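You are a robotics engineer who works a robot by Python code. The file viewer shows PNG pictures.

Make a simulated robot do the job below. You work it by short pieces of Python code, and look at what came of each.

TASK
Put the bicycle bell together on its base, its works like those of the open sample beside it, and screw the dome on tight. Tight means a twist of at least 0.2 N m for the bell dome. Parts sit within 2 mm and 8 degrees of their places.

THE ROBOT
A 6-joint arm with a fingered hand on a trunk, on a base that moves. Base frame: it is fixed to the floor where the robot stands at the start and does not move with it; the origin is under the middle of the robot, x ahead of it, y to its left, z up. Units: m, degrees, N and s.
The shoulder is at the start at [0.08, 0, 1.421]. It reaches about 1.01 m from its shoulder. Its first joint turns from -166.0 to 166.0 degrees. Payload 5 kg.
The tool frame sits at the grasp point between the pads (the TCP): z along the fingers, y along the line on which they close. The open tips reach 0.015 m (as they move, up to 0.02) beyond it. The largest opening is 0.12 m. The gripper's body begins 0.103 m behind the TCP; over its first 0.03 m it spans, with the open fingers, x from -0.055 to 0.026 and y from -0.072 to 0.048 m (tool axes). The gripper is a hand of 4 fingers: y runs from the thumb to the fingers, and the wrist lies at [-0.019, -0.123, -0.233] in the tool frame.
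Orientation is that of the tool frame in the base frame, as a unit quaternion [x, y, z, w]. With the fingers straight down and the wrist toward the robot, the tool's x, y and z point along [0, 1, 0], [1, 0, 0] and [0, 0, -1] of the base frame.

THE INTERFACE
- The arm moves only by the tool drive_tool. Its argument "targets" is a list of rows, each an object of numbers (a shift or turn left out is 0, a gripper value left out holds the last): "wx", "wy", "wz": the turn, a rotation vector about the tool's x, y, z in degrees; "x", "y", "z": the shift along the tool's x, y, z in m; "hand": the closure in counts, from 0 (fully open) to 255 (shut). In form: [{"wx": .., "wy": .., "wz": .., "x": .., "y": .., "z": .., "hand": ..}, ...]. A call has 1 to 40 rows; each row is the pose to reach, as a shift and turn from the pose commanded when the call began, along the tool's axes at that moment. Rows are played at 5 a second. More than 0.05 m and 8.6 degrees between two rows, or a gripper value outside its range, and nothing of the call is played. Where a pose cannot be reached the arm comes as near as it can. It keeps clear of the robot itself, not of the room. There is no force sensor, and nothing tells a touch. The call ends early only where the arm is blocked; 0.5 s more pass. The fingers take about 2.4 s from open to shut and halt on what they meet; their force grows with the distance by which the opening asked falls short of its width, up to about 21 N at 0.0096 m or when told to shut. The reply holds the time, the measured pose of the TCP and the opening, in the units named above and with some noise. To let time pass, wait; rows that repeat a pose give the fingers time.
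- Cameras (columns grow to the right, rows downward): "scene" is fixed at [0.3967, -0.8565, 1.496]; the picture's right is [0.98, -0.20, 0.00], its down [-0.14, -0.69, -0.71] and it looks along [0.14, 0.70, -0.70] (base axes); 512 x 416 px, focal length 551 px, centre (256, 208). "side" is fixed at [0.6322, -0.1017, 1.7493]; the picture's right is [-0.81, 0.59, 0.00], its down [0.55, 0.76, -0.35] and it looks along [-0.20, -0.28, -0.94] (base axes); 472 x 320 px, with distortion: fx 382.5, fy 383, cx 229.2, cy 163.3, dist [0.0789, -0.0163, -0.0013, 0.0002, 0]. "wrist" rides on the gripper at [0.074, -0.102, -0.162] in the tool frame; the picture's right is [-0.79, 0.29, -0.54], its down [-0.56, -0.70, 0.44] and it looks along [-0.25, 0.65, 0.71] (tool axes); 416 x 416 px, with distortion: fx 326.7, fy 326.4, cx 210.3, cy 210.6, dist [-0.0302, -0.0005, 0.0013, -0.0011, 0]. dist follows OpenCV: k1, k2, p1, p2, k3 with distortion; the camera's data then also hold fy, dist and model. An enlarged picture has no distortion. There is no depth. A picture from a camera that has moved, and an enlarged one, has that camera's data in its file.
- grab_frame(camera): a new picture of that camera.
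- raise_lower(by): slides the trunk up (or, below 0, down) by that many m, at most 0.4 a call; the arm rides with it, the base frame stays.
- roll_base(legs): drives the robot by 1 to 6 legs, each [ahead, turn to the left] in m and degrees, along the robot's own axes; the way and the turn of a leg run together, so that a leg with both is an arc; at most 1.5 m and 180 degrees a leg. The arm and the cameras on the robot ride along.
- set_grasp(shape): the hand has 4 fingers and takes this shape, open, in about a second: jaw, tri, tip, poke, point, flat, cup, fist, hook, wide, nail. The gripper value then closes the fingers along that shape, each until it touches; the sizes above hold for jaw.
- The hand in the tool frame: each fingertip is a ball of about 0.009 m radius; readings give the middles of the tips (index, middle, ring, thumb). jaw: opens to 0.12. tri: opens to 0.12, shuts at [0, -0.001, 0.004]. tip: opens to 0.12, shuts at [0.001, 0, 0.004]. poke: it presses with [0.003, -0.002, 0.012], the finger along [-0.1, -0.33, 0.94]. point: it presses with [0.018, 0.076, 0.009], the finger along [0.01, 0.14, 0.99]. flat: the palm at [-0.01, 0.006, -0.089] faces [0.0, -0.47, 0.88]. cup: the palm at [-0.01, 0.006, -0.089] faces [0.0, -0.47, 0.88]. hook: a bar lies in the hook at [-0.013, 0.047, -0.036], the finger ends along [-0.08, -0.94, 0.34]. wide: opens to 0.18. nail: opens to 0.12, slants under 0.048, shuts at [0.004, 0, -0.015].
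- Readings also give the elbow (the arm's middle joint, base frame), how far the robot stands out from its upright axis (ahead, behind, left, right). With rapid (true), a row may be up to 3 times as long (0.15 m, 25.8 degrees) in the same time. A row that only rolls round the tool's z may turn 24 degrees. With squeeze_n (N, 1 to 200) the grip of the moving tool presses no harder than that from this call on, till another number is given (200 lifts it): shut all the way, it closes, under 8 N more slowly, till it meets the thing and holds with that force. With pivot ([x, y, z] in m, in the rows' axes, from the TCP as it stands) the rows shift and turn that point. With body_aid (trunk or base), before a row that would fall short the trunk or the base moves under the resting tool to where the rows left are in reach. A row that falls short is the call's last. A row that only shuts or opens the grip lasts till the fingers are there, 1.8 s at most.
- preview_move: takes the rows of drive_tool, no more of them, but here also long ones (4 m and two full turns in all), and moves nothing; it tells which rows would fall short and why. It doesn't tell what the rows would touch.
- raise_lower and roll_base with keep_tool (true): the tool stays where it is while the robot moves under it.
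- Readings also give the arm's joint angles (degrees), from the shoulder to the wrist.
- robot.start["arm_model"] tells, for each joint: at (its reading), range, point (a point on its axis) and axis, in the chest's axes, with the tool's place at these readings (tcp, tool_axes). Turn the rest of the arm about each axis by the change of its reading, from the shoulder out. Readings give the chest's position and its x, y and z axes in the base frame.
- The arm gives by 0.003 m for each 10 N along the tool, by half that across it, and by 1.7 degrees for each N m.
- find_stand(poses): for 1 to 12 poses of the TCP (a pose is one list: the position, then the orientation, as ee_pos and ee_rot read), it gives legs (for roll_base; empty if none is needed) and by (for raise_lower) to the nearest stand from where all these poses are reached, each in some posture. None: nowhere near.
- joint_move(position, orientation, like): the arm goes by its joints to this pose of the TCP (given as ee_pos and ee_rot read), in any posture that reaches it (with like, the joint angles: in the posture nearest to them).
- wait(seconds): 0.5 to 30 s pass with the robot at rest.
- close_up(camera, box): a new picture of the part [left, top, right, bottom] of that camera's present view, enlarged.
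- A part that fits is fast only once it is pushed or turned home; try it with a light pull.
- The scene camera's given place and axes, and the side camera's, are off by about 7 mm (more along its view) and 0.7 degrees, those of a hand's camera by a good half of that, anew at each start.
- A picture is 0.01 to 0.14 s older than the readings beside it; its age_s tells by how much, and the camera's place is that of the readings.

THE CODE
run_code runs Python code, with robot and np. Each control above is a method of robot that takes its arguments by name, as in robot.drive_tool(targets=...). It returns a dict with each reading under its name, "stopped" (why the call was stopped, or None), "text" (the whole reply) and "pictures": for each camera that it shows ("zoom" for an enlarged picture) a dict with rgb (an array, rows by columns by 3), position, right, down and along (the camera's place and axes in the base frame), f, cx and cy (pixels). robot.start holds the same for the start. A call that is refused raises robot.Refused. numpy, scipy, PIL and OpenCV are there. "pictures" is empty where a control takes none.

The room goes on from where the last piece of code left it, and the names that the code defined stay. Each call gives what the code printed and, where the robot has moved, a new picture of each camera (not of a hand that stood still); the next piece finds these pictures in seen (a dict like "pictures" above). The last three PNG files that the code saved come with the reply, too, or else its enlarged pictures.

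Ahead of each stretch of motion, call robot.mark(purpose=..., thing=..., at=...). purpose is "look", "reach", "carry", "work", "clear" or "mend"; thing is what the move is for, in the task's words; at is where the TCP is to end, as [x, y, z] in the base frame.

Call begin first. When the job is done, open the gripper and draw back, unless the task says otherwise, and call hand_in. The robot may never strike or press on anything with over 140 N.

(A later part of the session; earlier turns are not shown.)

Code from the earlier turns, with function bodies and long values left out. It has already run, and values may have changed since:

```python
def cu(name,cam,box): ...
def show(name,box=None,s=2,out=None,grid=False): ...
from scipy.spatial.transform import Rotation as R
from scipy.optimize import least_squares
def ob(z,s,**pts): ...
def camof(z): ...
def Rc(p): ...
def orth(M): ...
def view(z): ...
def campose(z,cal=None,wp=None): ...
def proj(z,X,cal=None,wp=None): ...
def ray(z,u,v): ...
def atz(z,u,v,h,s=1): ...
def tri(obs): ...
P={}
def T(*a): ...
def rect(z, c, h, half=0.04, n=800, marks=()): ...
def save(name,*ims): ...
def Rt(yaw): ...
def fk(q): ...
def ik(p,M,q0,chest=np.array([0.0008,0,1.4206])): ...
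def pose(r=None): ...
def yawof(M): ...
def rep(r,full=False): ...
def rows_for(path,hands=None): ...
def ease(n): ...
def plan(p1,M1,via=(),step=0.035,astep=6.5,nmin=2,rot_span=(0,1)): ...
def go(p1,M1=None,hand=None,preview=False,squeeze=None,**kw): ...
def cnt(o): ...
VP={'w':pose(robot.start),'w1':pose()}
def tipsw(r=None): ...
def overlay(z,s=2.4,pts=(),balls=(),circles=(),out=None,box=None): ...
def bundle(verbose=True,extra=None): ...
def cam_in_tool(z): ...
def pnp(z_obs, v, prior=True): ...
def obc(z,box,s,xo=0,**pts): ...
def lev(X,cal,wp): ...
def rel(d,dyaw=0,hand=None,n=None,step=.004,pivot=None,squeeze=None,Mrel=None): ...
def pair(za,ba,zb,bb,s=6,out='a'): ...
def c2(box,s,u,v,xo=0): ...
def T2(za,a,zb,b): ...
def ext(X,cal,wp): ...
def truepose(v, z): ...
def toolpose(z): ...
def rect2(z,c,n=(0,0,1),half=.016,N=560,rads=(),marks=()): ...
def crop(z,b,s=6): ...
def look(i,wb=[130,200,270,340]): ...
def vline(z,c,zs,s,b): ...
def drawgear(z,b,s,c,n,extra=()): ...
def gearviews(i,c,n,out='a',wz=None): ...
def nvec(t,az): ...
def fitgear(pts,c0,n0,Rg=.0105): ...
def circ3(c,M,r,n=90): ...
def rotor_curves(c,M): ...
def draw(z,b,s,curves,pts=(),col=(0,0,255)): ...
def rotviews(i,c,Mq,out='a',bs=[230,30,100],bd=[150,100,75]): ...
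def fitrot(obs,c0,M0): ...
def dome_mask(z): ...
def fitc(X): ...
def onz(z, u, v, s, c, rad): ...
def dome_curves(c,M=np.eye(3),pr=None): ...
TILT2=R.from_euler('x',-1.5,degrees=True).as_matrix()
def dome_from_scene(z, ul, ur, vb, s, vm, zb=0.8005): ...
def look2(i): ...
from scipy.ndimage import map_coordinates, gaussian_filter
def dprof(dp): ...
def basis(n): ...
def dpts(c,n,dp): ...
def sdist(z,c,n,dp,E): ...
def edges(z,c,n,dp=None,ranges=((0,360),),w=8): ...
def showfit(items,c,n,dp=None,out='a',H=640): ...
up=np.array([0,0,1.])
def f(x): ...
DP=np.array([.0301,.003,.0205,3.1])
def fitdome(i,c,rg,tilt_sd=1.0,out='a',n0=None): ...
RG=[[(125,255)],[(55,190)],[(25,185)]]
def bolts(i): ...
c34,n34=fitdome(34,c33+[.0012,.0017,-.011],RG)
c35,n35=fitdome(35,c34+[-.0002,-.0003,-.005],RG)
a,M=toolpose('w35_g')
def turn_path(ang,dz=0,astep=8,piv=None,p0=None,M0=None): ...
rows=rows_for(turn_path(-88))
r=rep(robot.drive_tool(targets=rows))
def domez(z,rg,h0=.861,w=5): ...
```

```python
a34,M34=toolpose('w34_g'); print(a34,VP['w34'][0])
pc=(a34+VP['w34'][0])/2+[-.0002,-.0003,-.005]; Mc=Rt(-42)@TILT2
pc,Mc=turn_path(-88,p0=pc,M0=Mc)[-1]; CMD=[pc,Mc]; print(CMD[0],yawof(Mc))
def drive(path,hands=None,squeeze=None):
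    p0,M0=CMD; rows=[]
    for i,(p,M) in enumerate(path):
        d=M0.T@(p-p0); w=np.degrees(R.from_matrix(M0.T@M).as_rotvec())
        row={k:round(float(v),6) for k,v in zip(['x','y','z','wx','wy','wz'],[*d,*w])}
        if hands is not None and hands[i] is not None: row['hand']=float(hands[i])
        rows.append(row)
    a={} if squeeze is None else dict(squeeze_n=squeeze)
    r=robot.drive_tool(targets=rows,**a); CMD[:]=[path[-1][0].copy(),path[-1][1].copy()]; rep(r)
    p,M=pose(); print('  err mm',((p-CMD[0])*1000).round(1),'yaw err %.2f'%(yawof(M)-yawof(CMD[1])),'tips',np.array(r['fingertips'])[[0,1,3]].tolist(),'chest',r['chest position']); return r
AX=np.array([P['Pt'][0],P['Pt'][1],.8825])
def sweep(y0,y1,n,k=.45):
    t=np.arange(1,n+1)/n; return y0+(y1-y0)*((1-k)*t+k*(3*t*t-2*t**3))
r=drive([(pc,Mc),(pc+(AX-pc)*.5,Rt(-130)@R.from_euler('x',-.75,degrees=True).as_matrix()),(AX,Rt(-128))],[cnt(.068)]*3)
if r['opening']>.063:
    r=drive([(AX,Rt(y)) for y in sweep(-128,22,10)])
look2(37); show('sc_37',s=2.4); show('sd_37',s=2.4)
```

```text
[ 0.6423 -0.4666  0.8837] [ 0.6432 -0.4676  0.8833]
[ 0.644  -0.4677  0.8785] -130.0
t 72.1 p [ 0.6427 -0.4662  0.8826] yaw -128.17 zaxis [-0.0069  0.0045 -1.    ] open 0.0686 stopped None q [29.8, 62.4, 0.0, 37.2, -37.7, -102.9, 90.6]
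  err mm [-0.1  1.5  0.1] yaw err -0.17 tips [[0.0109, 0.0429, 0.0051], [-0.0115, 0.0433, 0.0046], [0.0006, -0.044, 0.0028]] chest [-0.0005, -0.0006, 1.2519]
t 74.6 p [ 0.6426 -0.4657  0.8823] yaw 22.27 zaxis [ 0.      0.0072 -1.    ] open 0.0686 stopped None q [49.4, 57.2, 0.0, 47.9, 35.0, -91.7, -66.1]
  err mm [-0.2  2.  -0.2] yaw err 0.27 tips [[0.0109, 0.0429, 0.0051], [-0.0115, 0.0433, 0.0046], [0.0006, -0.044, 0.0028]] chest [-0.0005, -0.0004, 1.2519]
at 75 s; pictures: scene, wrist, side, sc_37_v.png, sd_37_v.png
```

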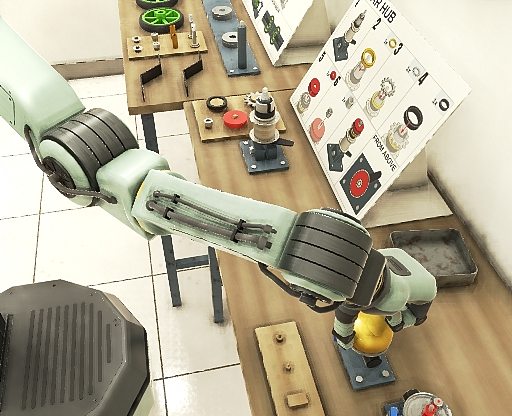

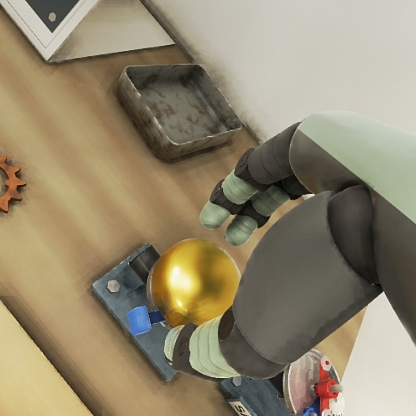

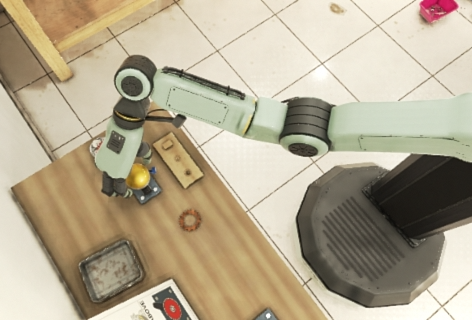

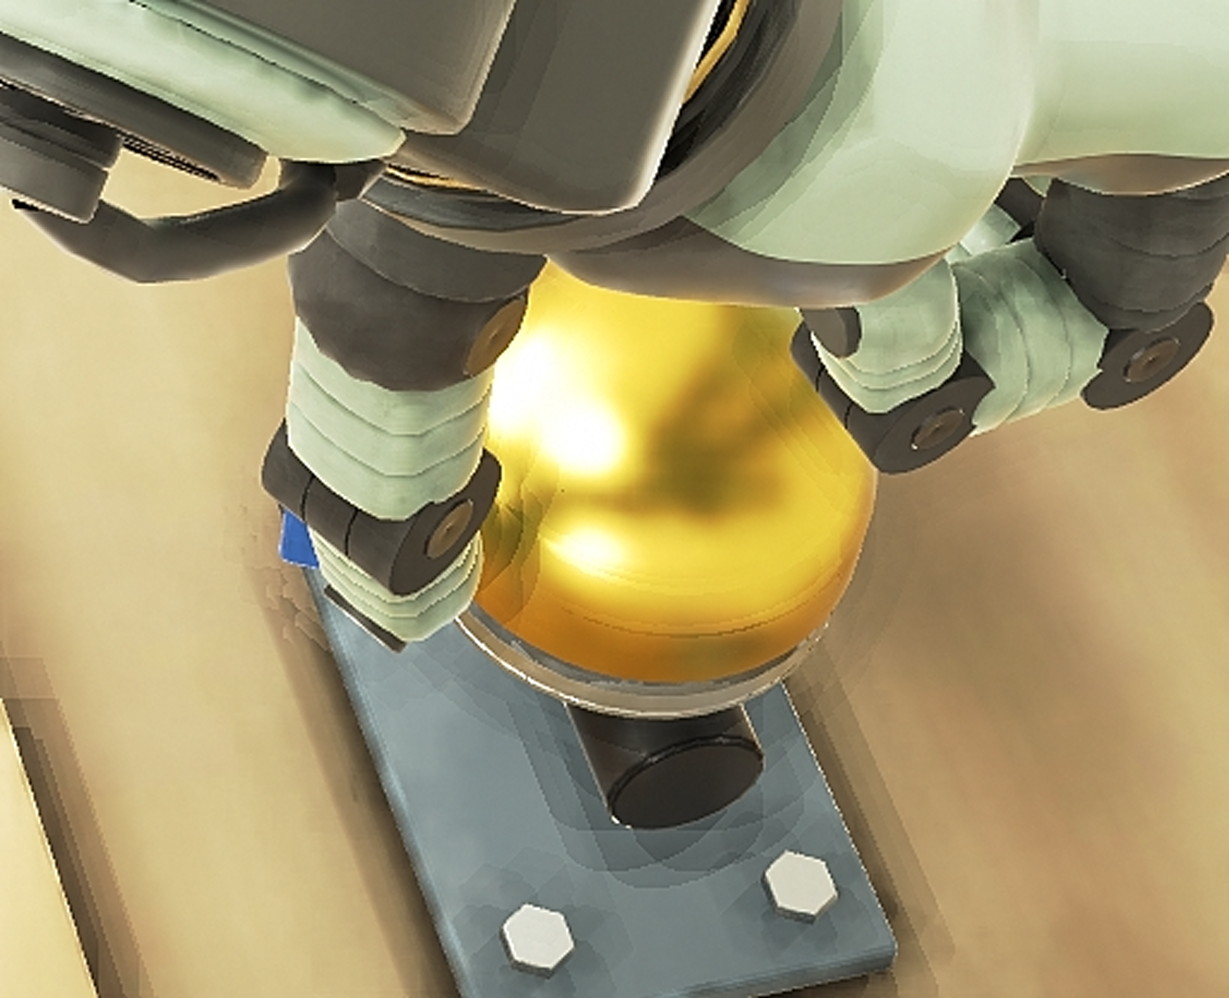

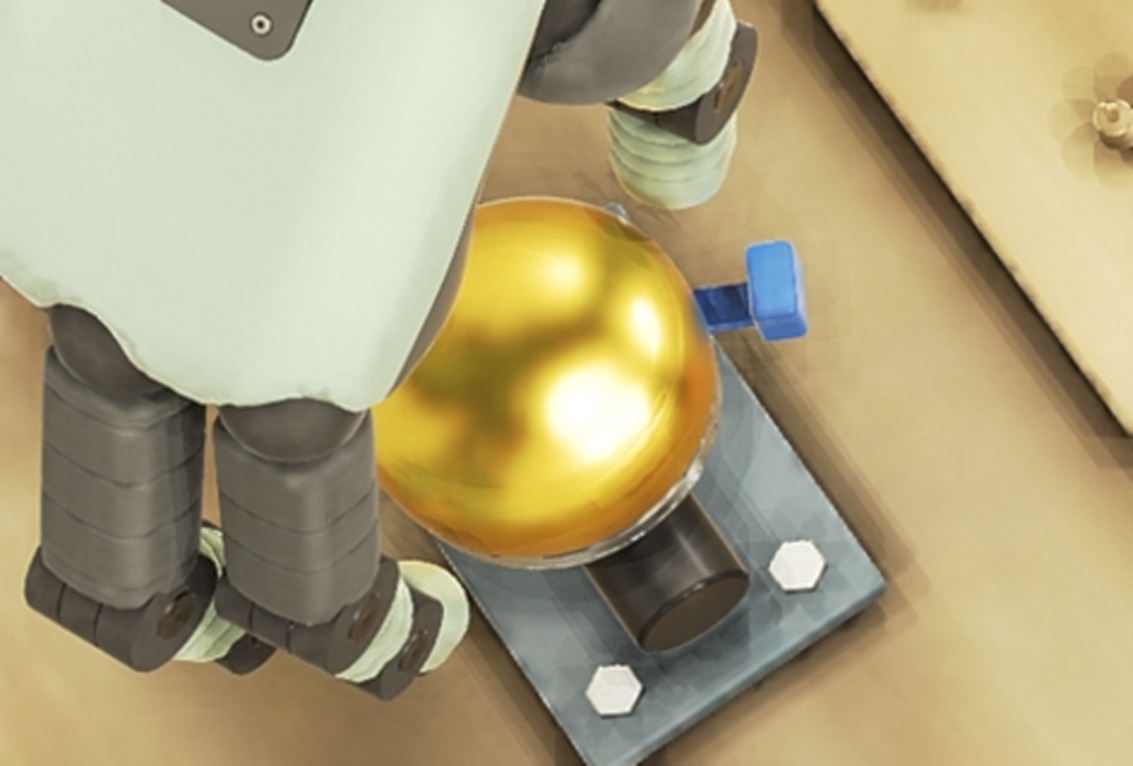

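```python
ZH=[]
def height(i):
    a,_=domez(f'sc_{i}',[(60,130)],h0=ZH[-1] if ZH else .862); ZH.append(a); return a
domez('sc_35',[(60,130)],h0=.862); height(37)
AX=np.array([P['Pt'][0],P['Pt'][1]-.0015,.8822])
def stroke(y0=22,y1=-128,n=13,sq=9):
    path=[(AX,Rt(y0))]*2+[(AX,Rt(y)) for y in sweep(y0,y1,n)]
    return drive(path,[cnt(.042)]*len(path),squeeze=sq)
def back(y0=-128,y1=22):
    path=[(AX,Rt(y0))]*2+[(AX,Rt(y)) for y in sweep(y0,y1,9,k=.7)]
    return drive(path,[cnt(.068)]*len(path))
r=stroke(); look2(38); show('w38_g',s=2.4); show('sc_38',s=2.4); domez('sc_38',[(35,62)]); domez('sc_38',[(105,116)])
```

```text
sc_35 rim z 0.86210 24 rms 0.36
sc_37 rim z 0.86197 24 rms 0.29
t 78.1 p [ 0.6426 -0.4687  0.8842] yaw -128.28 zaxis [-0.0063  0.0001 -1.    ] open 0.0485 stopped None q [29.9, 62.9, 0.0, 36.2, -37.8, -102.6, 90.9]
  err mm [-0.2  0.5  2. ] yaw err -0.28 tips [[0.0105, 0.0326, 0.0046], [-0.0112, 0.0332, 0.0038], [-0.0018, -0.0326, 0.0026]] chest [-0.0011, -0.0, 1.2519]
sc_38 rim z 0.86184 9 rms 0.64
sc_38 rim z 0.86183 3 rms 0.09
at 78 s; pictures: scene, wrist, side, w38_g_v.png, sc_38_v.png
```

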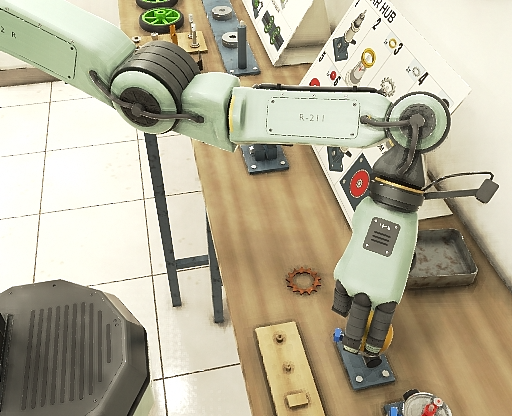

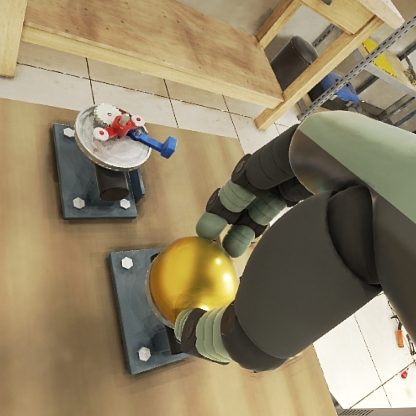

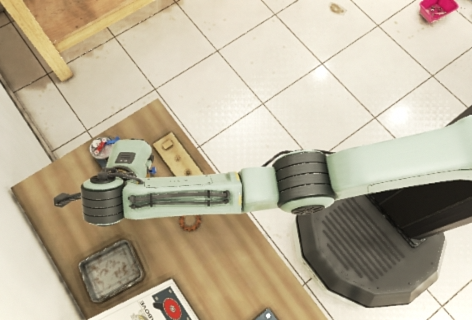

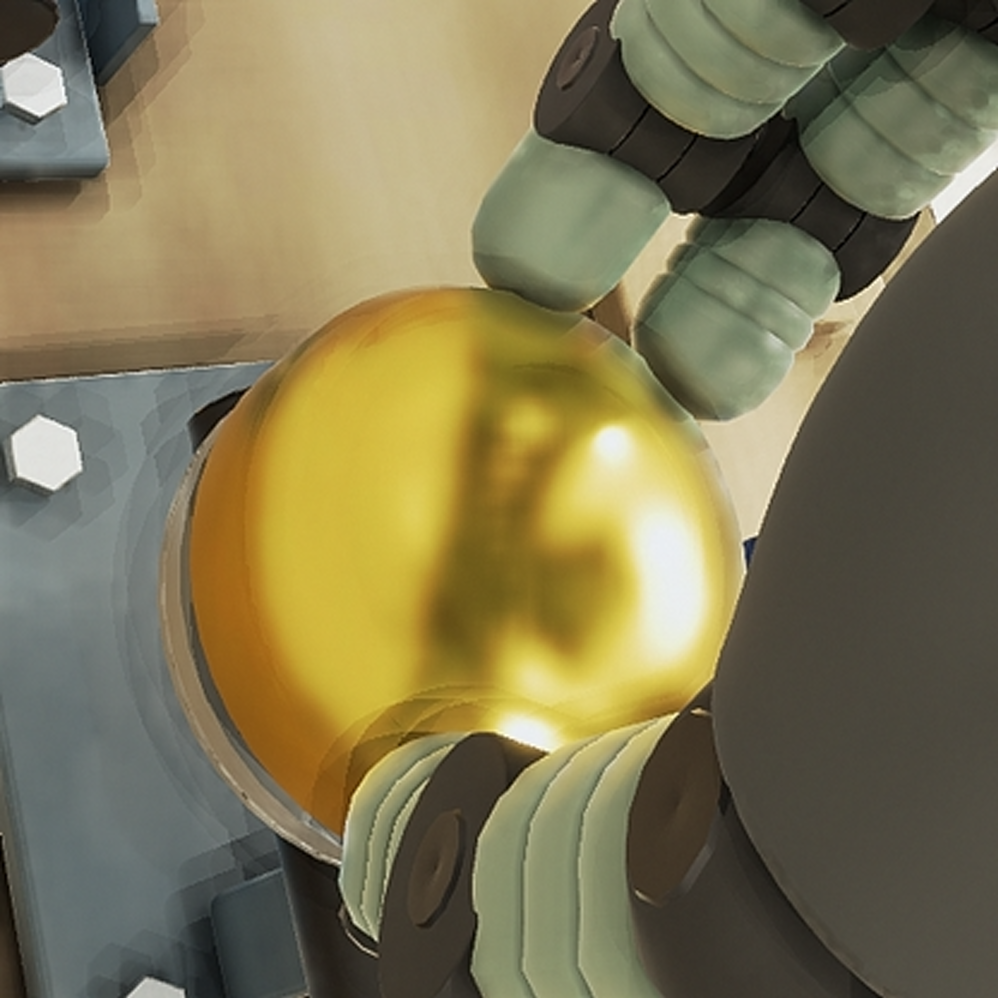

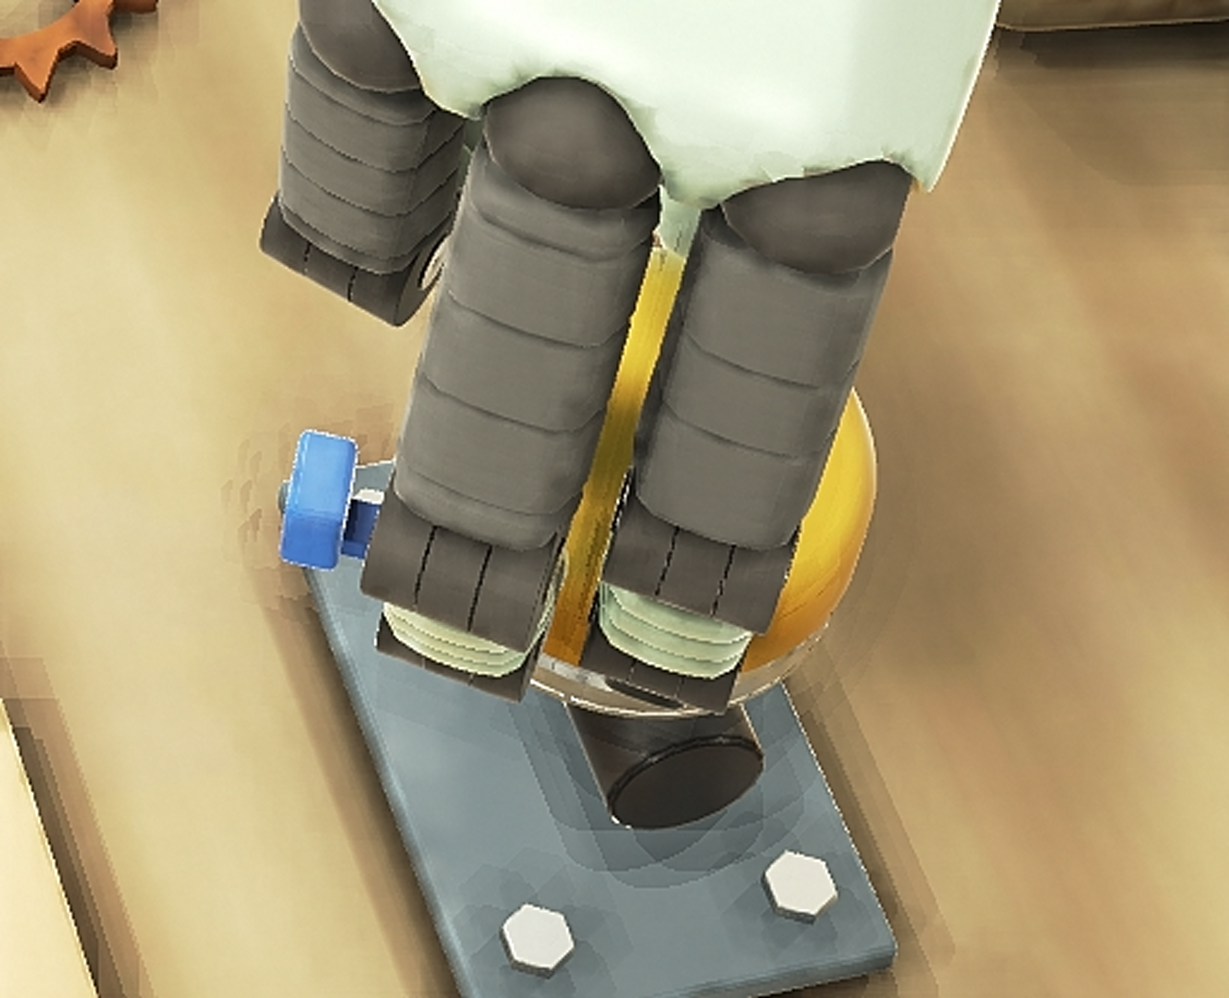

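```python
r=back(); look2(39); height(39)
def enh(z,b,s=4):
    im=crop(z,b,s).astype(float); hp=im.mean(2); hp=hp-gaussian_filter(hp,12); return np.repeat(np.clip(128+hp*14,0,255).astype(np.uint8)[...,None],3,2)
save('a',crop('sc_37',[185,100,200],4),crop('sc_39',[185,100,200],4)); save('b',enh('w37_g',[70,110,240]),enh('w39_g',[70,110,240]))
```

```text
t 82.0 p [ 0.6433 -0.468   0.8816] yaw 22.18 zaxis [-0.005   0.0033 -1.    ] open 0.0671 stopped None q [49.3, 57.5, 0.0, 47.3, 34.8, -91.5, -66.2]
  err mm [ 0.5  1.2 -0.6] yaw err 0.18 tips [[0.011, 0.0425, 0.005], [-0.0113, 0.0434, 0.0044], [0.0001, -0.0446, 0.0021]] chest [-0.0005, -0.0005, 1.2519]
sc_39 rim z 0.86163 24 rms 0.52
at 82 s; pictures: scene, wrist, side, a.png, b.png
```

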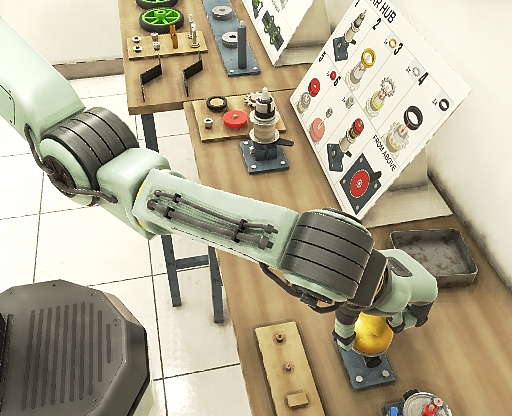

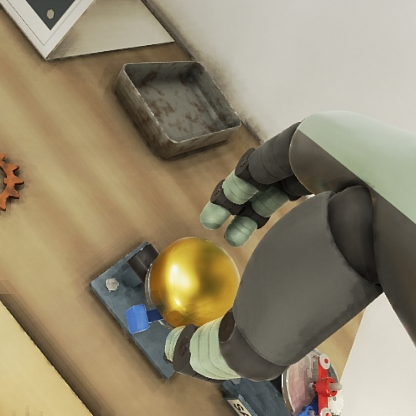

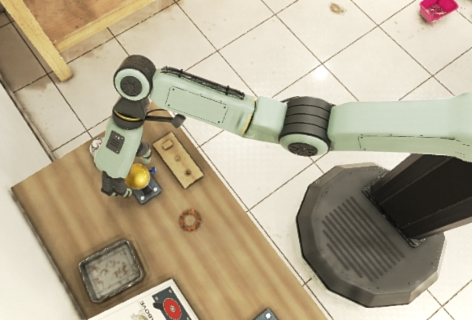

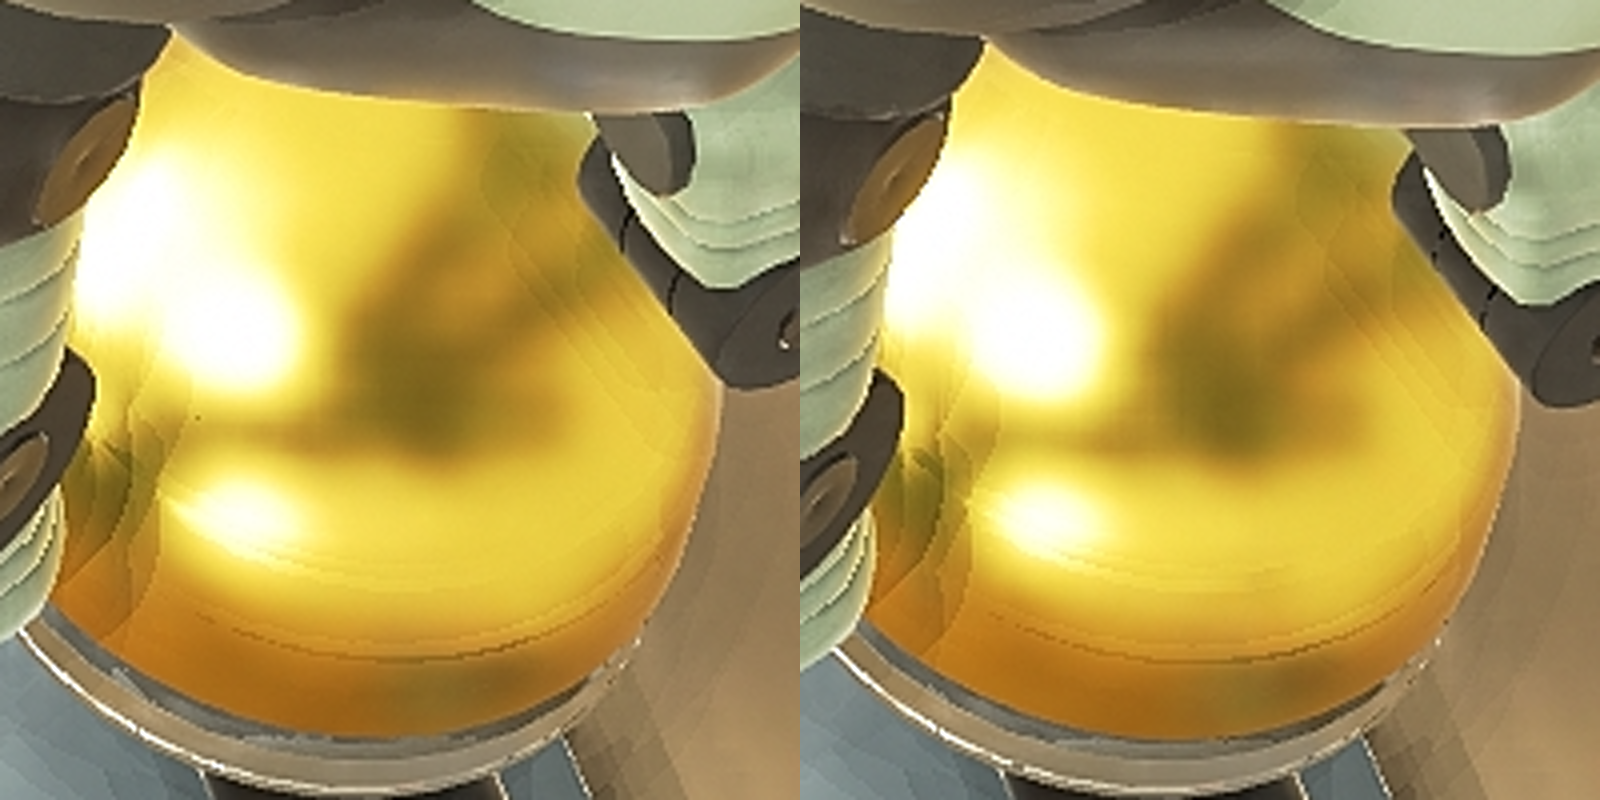

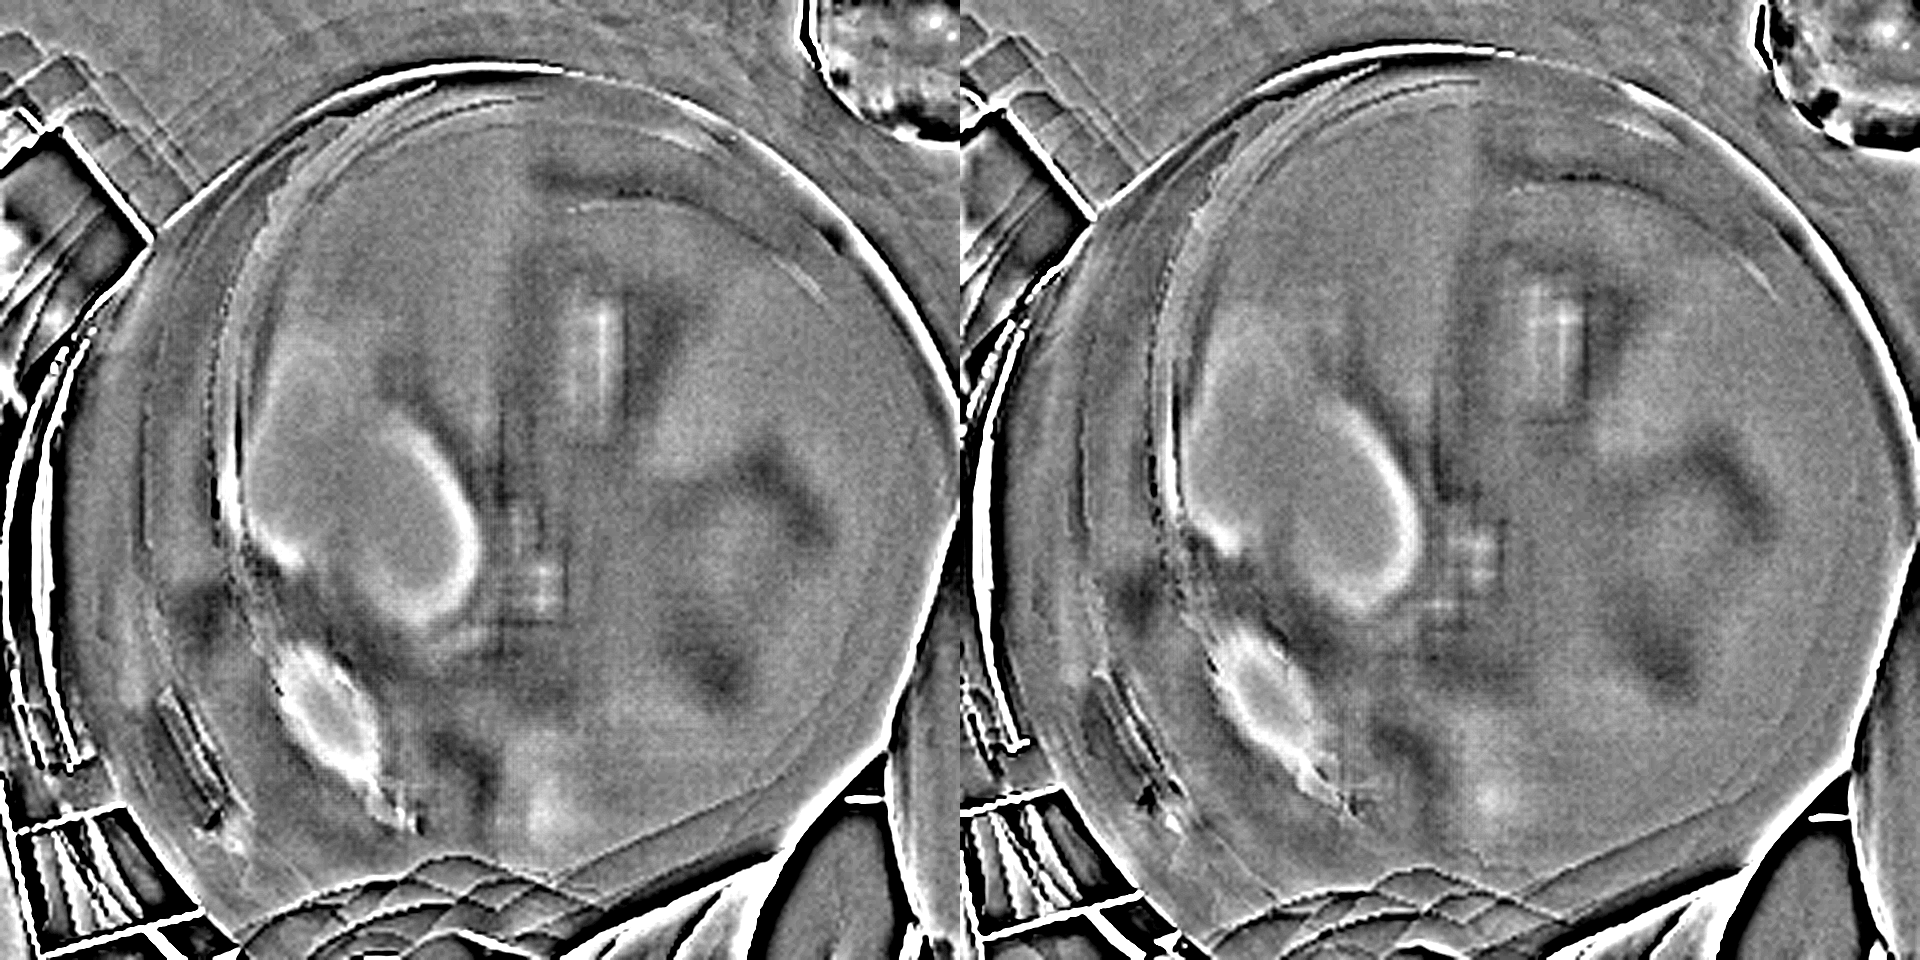

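```python
AX[2]=.881; K=[40]
def cycle(n):
    for _ in range(n):
        r=stroke(); i=K[0]; look2(i); K[0]+=1
        t=np.array(r['fingertips']); print('  wind-up mm %.1f'%(((t[0,0]+t[1,0])/2-t[3,0])*1000)); za=domez(f'sc_{i}',[(105,116)],h0=ZH[-1])[0]
        if r['stopped'] or abs(yawof(pose()[1])-yawof(CMD[1]))>1.2: print('resists'); return
        r=back(); i=K[0]; look2(i); K[0]+=1; height(i); print('  sank mm %.2f'%((ZH[-2]-ZH[-1])*1000))
        if r['stopped'] or ZH[-2]-ZH[-1]<.0002: return
cycle(2); i=K[0]-1
save('a',crop('sc_39',[100,130,280],3),crop(f'sc_{i}',[100,130,280],3)); show(f'sd_{i}',s=2)
```

```text
t 85.7 p [ 0.6419 -0.4694  0.8823] yaw -128.17 zaxis [-0.0007 -0.0019 -1.    ] open 0.0471 stopped None q [30.0, 62.3, 0.0, 37.3, -37.7, -102.6, 90.7]
  err mm [-0.9 -0.2  1.3] yaw err -0.17 tips [[0.0127, 0.0313, 0.0046], [-0.0114, 0.0319, 0.005], [-0.0013, -0.0344, 0.0035]] chest [-0.0011, -0.0006, 1.2524]
  wind-up mm 1.9
sc_40 rim z 0.86129 4 rms 0.33
t 89.7 p [ 0.643  -0.4686  0.8824] yaw 22.18 zaxis [-0.0066  0.0045 -1.    ] open 0.0682 stopped None q [49.4, 57.6, 0.0, 47.1, 34.7, -91.3, -66.3]
  err mm [0.2 0.6 1.4] yaw err 0.18 tips [[0.0118, 0.0428, 0.0053], [-0.011, 0.0429, 0.0052], [0.0005, -0.0447, 0.0028]] chest [0.0002, -0.0005, 1.2518]
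sc_41 rim z 0.86126 24 rms 0.50
  sank mm 0.37
t 93.5 p [ 0.6429 -0.4663  0.8832] yaw -128.07 zaxis [-0.0038 -0.005  -1.    ] open 0.0479 stopped None q [29.8, 62.3, 0.0, 37.2, -37.9, -102.6, 90.7]
  err mm [0.1 2.9 2.2] yaw err -0.07 tips [[0.011, 0.0329, 0.0054], [-0.0105, 0.033, 0.0035], [-0.0006, -0.033, 0.0038]] chest [-0.0003, -0.0003, 1.2518]
  wind-up mm 0.8
sc_42 rim z 0.86106 4 rms 0.22
t 97.5 p [ 0.6422 -0.4694  0.8821] yaw 22.02 zaxis [-0.0039  0.005  -1.    ] open 0.068 stopped None q [49.5, 57.6, 0.0, 47.0, 35.0, -91.3, -66.4]
  err mm [-0.6 -0.2  1.1] yaw err 0.02 tips [[0.0104, 0.0427, 0.0038], [-0.0115, 0.0436, 0.0052], [0.0002, -0.0435, 0.0034]] chest [0.0002, -0.0006, 1.2518]
sc_43 rim z 0.86091 24 rms 0.67
  sank mm 0.35
at 98 s; pictures: scene, wrist, side, a.png, sd_43_v.png
```

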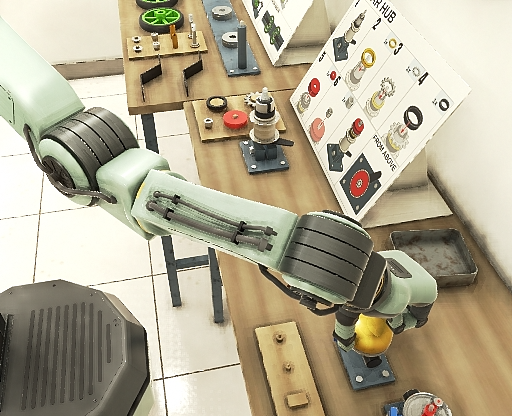

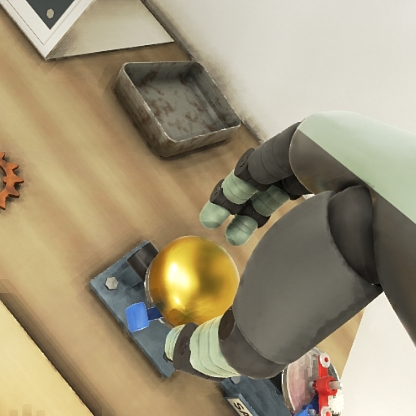

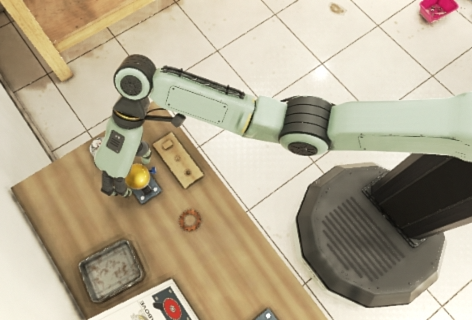

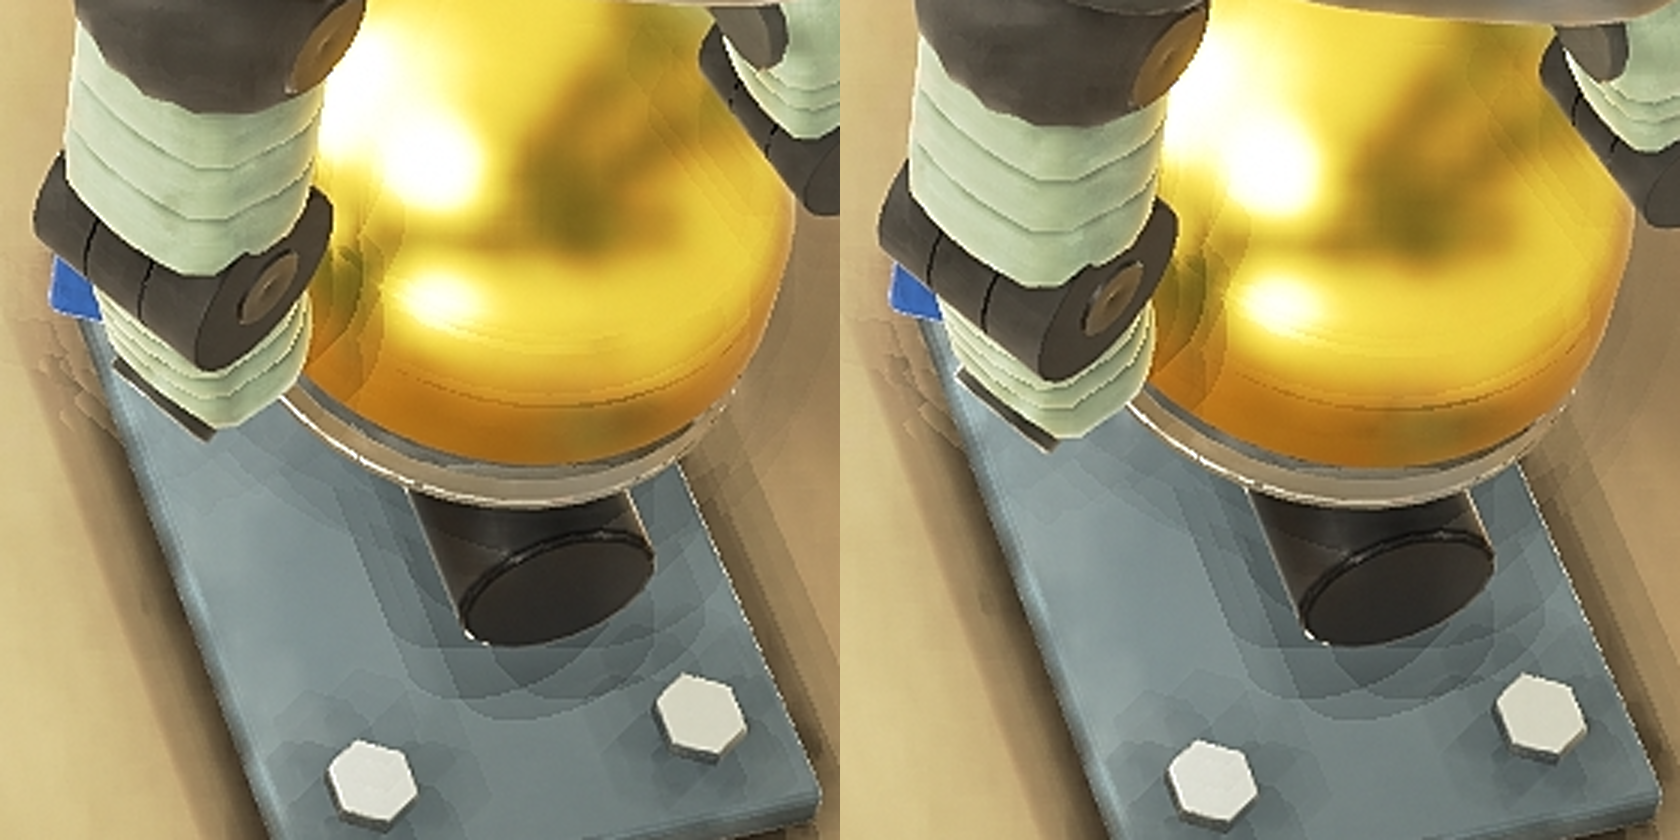

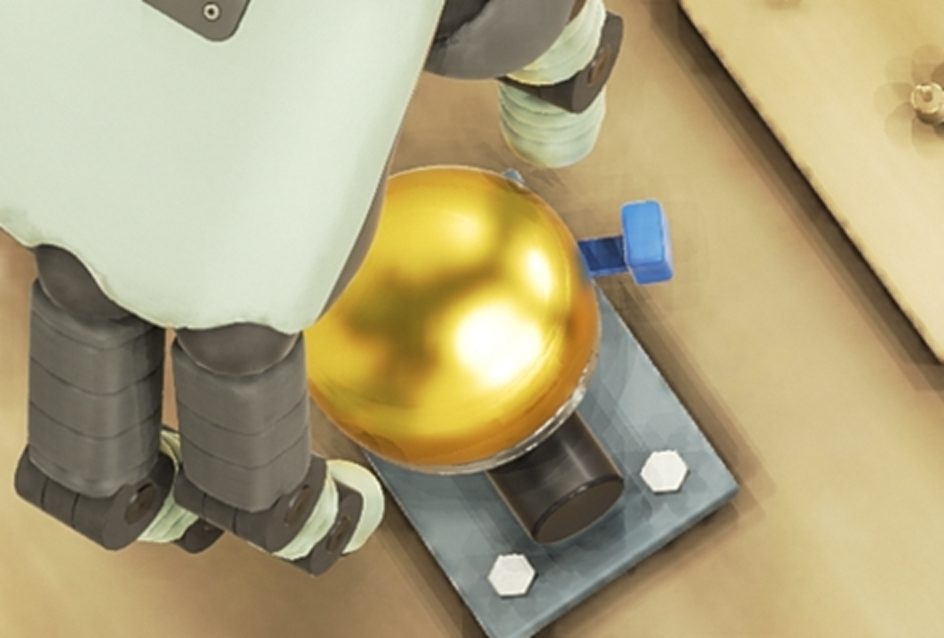

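```python
AX[2]=.8803
cycle(3); i=K[0]-1
save('a',crop('sc_39',[100,130,280],3),crop(f'sc_{i}',[100,130,280],3)); show(f'sd_{i}',s=2)
```

```text
t 101.4 p [ 0.6421 -0.4676  0.8833] yaw -128.32 zaxis [-0.0089 -0.0012 -1.    ] open 0.0469 stopped None q [29.9, 62.8, 0.0, 36.1, -37.8, -102.5, 91.1]
  err mm [-0.7  1.6  3. ] yaw err -0.32 tips [[0.0109, 0.032, 0.0051], [-0.0121, 0.0316, 0.0055], [0.0011, -0.0326, 0.0029]] chest [-0.0003, -0.0001, 1.2518]
  wind-up mm -1.7
sc_44 rim z 0.86090 4 rms 0.55
t 105.3 p [ 0.6437 -0.4671  0.8795] yaw 22.02 zaxis [-0.0078  0.0028 -1.    ] open 0.0684 stopped None q [49.3, 57.4, 0.0, 47.5, 34.6, -91.4, -66.2]
  err mm [ 0.9  2.1 -0.8] yaw err 0.02 tips [[0.0106, 0.0427, 0.0043], [-0.0114, 0.0427, 0.0039], [0.0, -0.0453, 0.0025]] chest [0.0003, -0.0007, 1.2518]
sc_45 rim z 0.86066 24 rms 0.67
  sank mm 0.25
t 109.1 p [ 0.6428 -0.4675  0.8813] yaw -127.92 zaxis [-0.0025 -0.0012 -1.    ] open 0.0482 stopped None q [29.9, 62.2, 0.0, 37.3, -37.7, -102.5, 90.5]
  err mm [0.  1.7 1. ] yaw err 0.08 tips [[0.0114, 0.0322, 0.0051], [-0.0118, 0.0319, 0.004], [-0.0001, -0.0344, 0.0022]] chest [0.0002, 0.0002, 1.2513]
  wind-up mm -0.1
sc_46 rim z 0.86052 4 rms 0.26
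t 113.1 p [ 0.6436 -0.4684  0.8811] yaw 22.33 zaxis [-0.0061  0.0017 -1.    ] open 0.0686 stopped None q [49.3, 57.7, 0.0, 46.9, 34.8, -91.2, -66.6]
  err mm [0.8 0.8 0.8] yaw err 0.33 tips [[0.0114, 0.043, 0.0048], [-0.0124, 0.0441, 0.0047], [-0.0004, -0.0459, 0.003]] chest [0.0002, -0.0015, 1.2517]
sc_47 rim z 0.86042 24 rms 0.76
  sank mm 0.24
t 117.0 p [ 0.6416 -0.4666  0.8836] yaw -128.28 zaxis [-0.0019  0.0007 -1.    ] open 0.0451 stopped None q [29.9, 62.3, 0.0, 37.3, -37.8, -102.8, 90.7]
  err mm [-1.2  2.6  3.3] yaw err -0.28 tips [[0.0113, 0.0318, 0.0053], [-0.011, 0.0319, 0.004], [-0.0007, -0.0339, 0.0042]] chest [-0.001, 0.0005, 1.2529]
  wind-up mm 0.8
sc_48 none
t 121.0 p [ 0.6421 -0.4678  0.8814] yaw 22.27 zaxis [-0.0066  0.0045 -1.    ] open 0.0693 stopped None q [49.4, 57.5, 0.0, 47.2, 34.8, -91.5, -66.5]
  err mm [-0.7  1.4  1.1] yaw err 0.27 tips [[0.0106, 0.0444, 0.0055], [-0.0115, 0.0444, 0.0051], [0.0004, -0.0445, 0.0039]] chest [-0.0002, 0.0009, 1.2512]
sc_49 rim z 0.86004 24 rms 0.73
  sank mm 0.38
at 121 s; pictures: scene, wrist, side, a.png, sd_49_v.png
```

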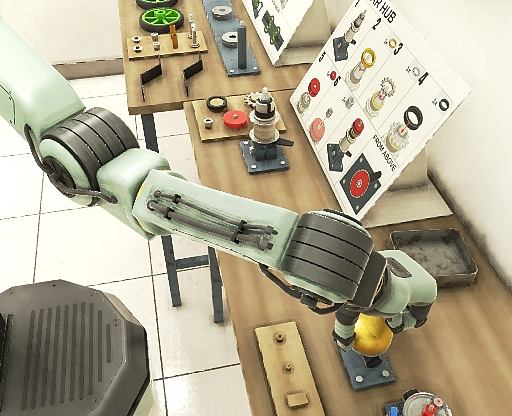

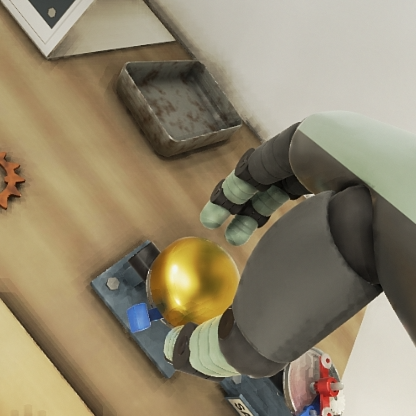

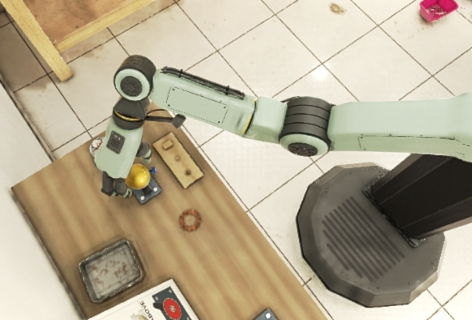

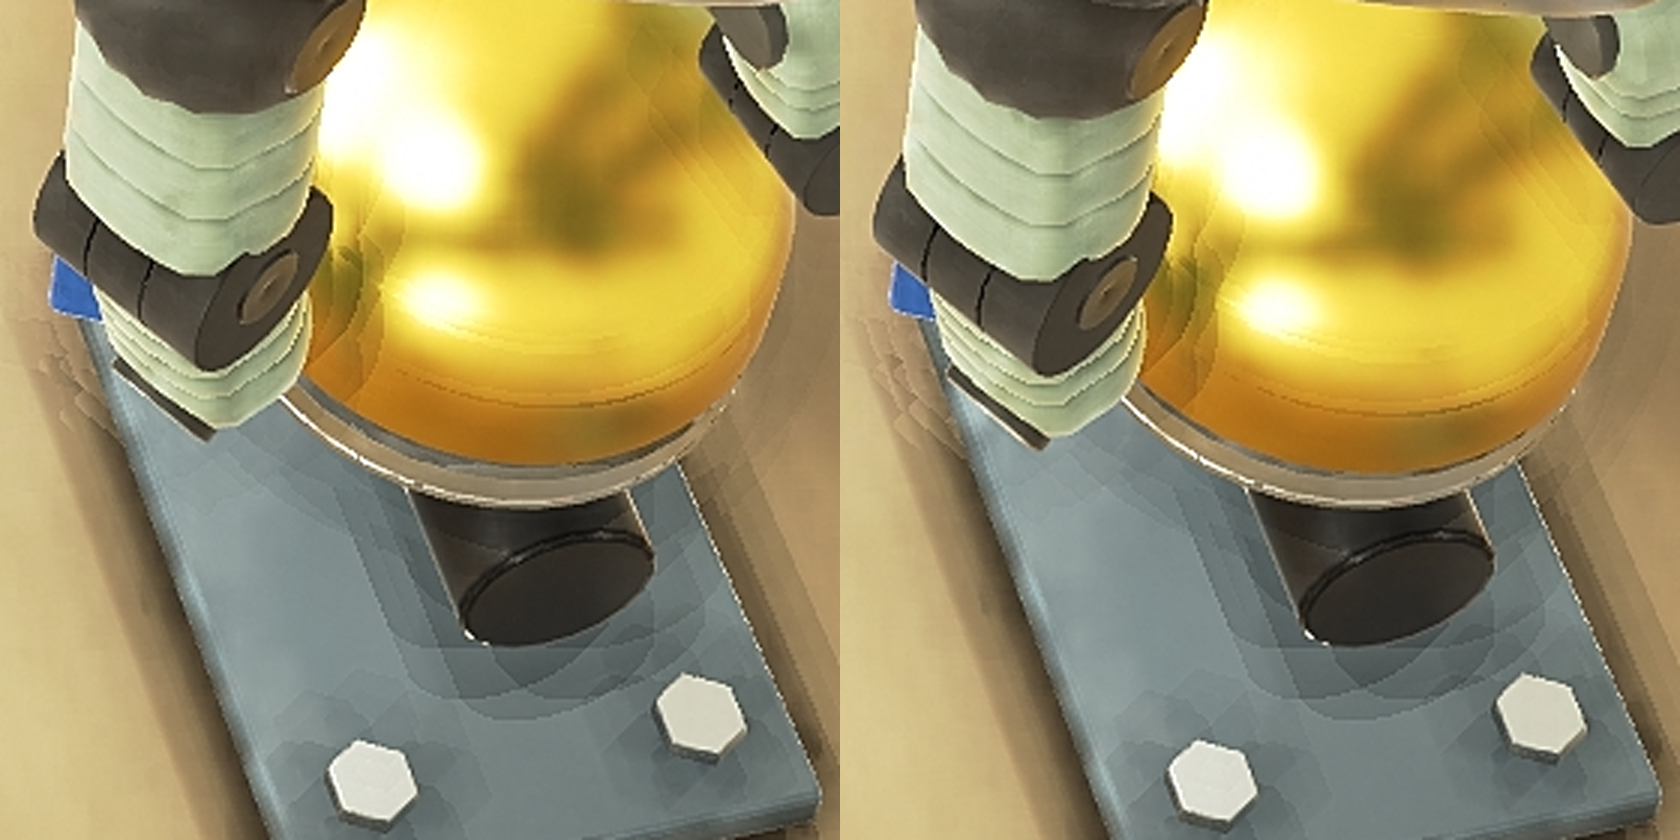

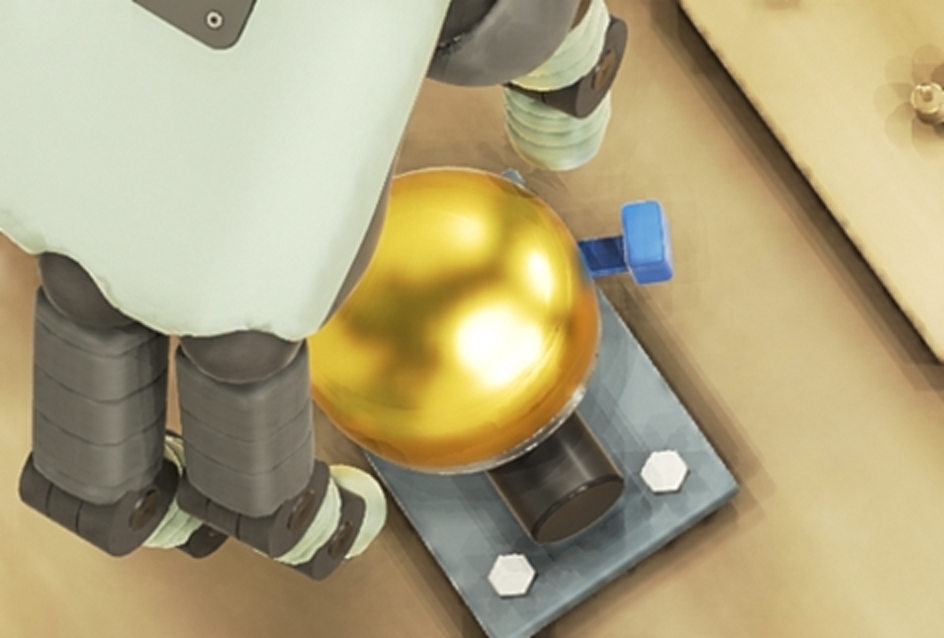

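```python
print(ZH,AX,CMD[0],yawof(CMD[1]),K)
```

```text
[np.float64(0.8619657055403359), np.float64(0.8616298791709232), np.float64(0.8612624728499871), np.float64(0.8609096477574839), np.float64(0.8606597979725288), np.float64(0.8604209533244577), np.float64(0.8600390698533843)] [ 0.6428 -0.4692  0.8803] [ 0.6428 -0.4692  0.8803] 22.0 [50]
at 121 s; pictures: none, as the robot has not moved
```

```python
robot.mark(purpose='work',thing='bell dome',at=AX.tolist())
cycle(2)
print(ZH)
i=K[0]-1
save('v',show(f'sc_{i}',s=1),show(f'sd_{i}',s=1),show(f'w{i}_g',s=1))
```

```text
t 125.2 p [ 0.6418 -0.4677  0.882 ] yaw -127.92 zaxis [-0.0069  0.0045 -1.    ] open 0.0465 stopped None q [30.0, 62.3, 0.0, 37.3, -37.7, -102.8, 90.3]
  err mm [-1.   1.5  1.7] yaw err 0.08 tips [[0.0106, 0.0318, 0.0051], [-0.0111, 0.0312, 0.0049], [-0.0005, -0.0341, 0.0038]] chest [-0.0004, 0.0011, 1.2512]
  wind-up mm 0.2
sc_50 rim z 0.85973 3 rms 0.10
t 129.2 p [ 0.6451 -0.4671  0.8817] yaw 22.17 zaxis [-0.0005  0.0028 -1.    ] open 0.0676 stopped None q [49.3, 57.4, 0.0, 47.5, 34.8, -91.3, -66.4]
  err mm [2.3 2.1 1.4] yaw err 0.17 tips [[0.011, 0.0427, 0.0051], [-0.0108, 0.0428, 0.0052], [-0.0001, -0.044, 0.0035]] chest [-0.0002, 0.0008, 1.2512]
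sc_51 rim z 0.85978 24 rms 0.69
  sank mm 0.26
t 133.5 p [ 0.6425 -0.4674  0.8823] yaw -128.07 zaxis [-0.005   0.0038 -1.    ] open 0.0465 stopped None q [29.9, 62.5, 0.0, 36.8, -37.7, -102.6, 90.5]
  err mm [-0.3  1.8  2. ] yaw err -0.07 tips [[0.0113, 0.0319, 0.0049], [-0.0117, 0.0318, 0.0044], [0.0003, -0.0323, 0.0029]] chest [-0.0004, 0.0011, 1.2512]
  wind-up mm -0.5
sc_52 rim z 0.85961 4 rms 0.17
t 137.4 p [ 0.6437 -0.4692  0.8798] yaw 21.92 zaxis [-0.0089  0.0012 -1.    ] open 0.0687 stopped None q [49.3, 57.5, 0.0, 47.2, 34.5, -91.3, -66.2]
  err mm [ 0.9  0.  -0.5] yaw err -0.08 tips [[0.0122, 0.0436, 0.0046], [-0.0114, 0.0426, 0.0048], [0.0001, -0.0456, 0.0036]] chest [-0.0002, 0.0007, 1.2512]
sc_53 rim z 0.85921 24 rms 0.57
  sank mm 0.56
[np.float64(0.8619657055403359), np.float64(0.8616298791709232), np.float64(0.8612624728499871), np.float64(0.8609096477574839), np.float64(0.8606597979725288), np.float64(0.8604209533244577), np.float64(0.8600390698533843), np.float64(0.8597779278867327), np.float64(0.8592145388830291)]
Traceback (most recent call last):
  File "code86", line 5, in <module>
    save('v',show(f'sc_{i}',s=1),show(f'sd_{i}',s=1),show(f'w{i}_g',s=1))
    ~~~~^^^^^^^^^^^^^^^^^^^^^^^^^^^^^^^^^^^^^^^^^^^^^^^^^^^^^^^^^^^^^^^^^
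  File "code9", line 22, in save
    def save(name,*ims): Image.fromarray(np.hstack(ims)).save(name+'.png')
                         ~~~~~~~~~~~~~~~^^^^^^^^^^^^^^^^
TypeError: Cannot handle this data type: (1, 1), |O
at 137 s; pictures: scene, wrist, side, sc_53_v.png, sd_53_v.png, w53_g_v.png
```

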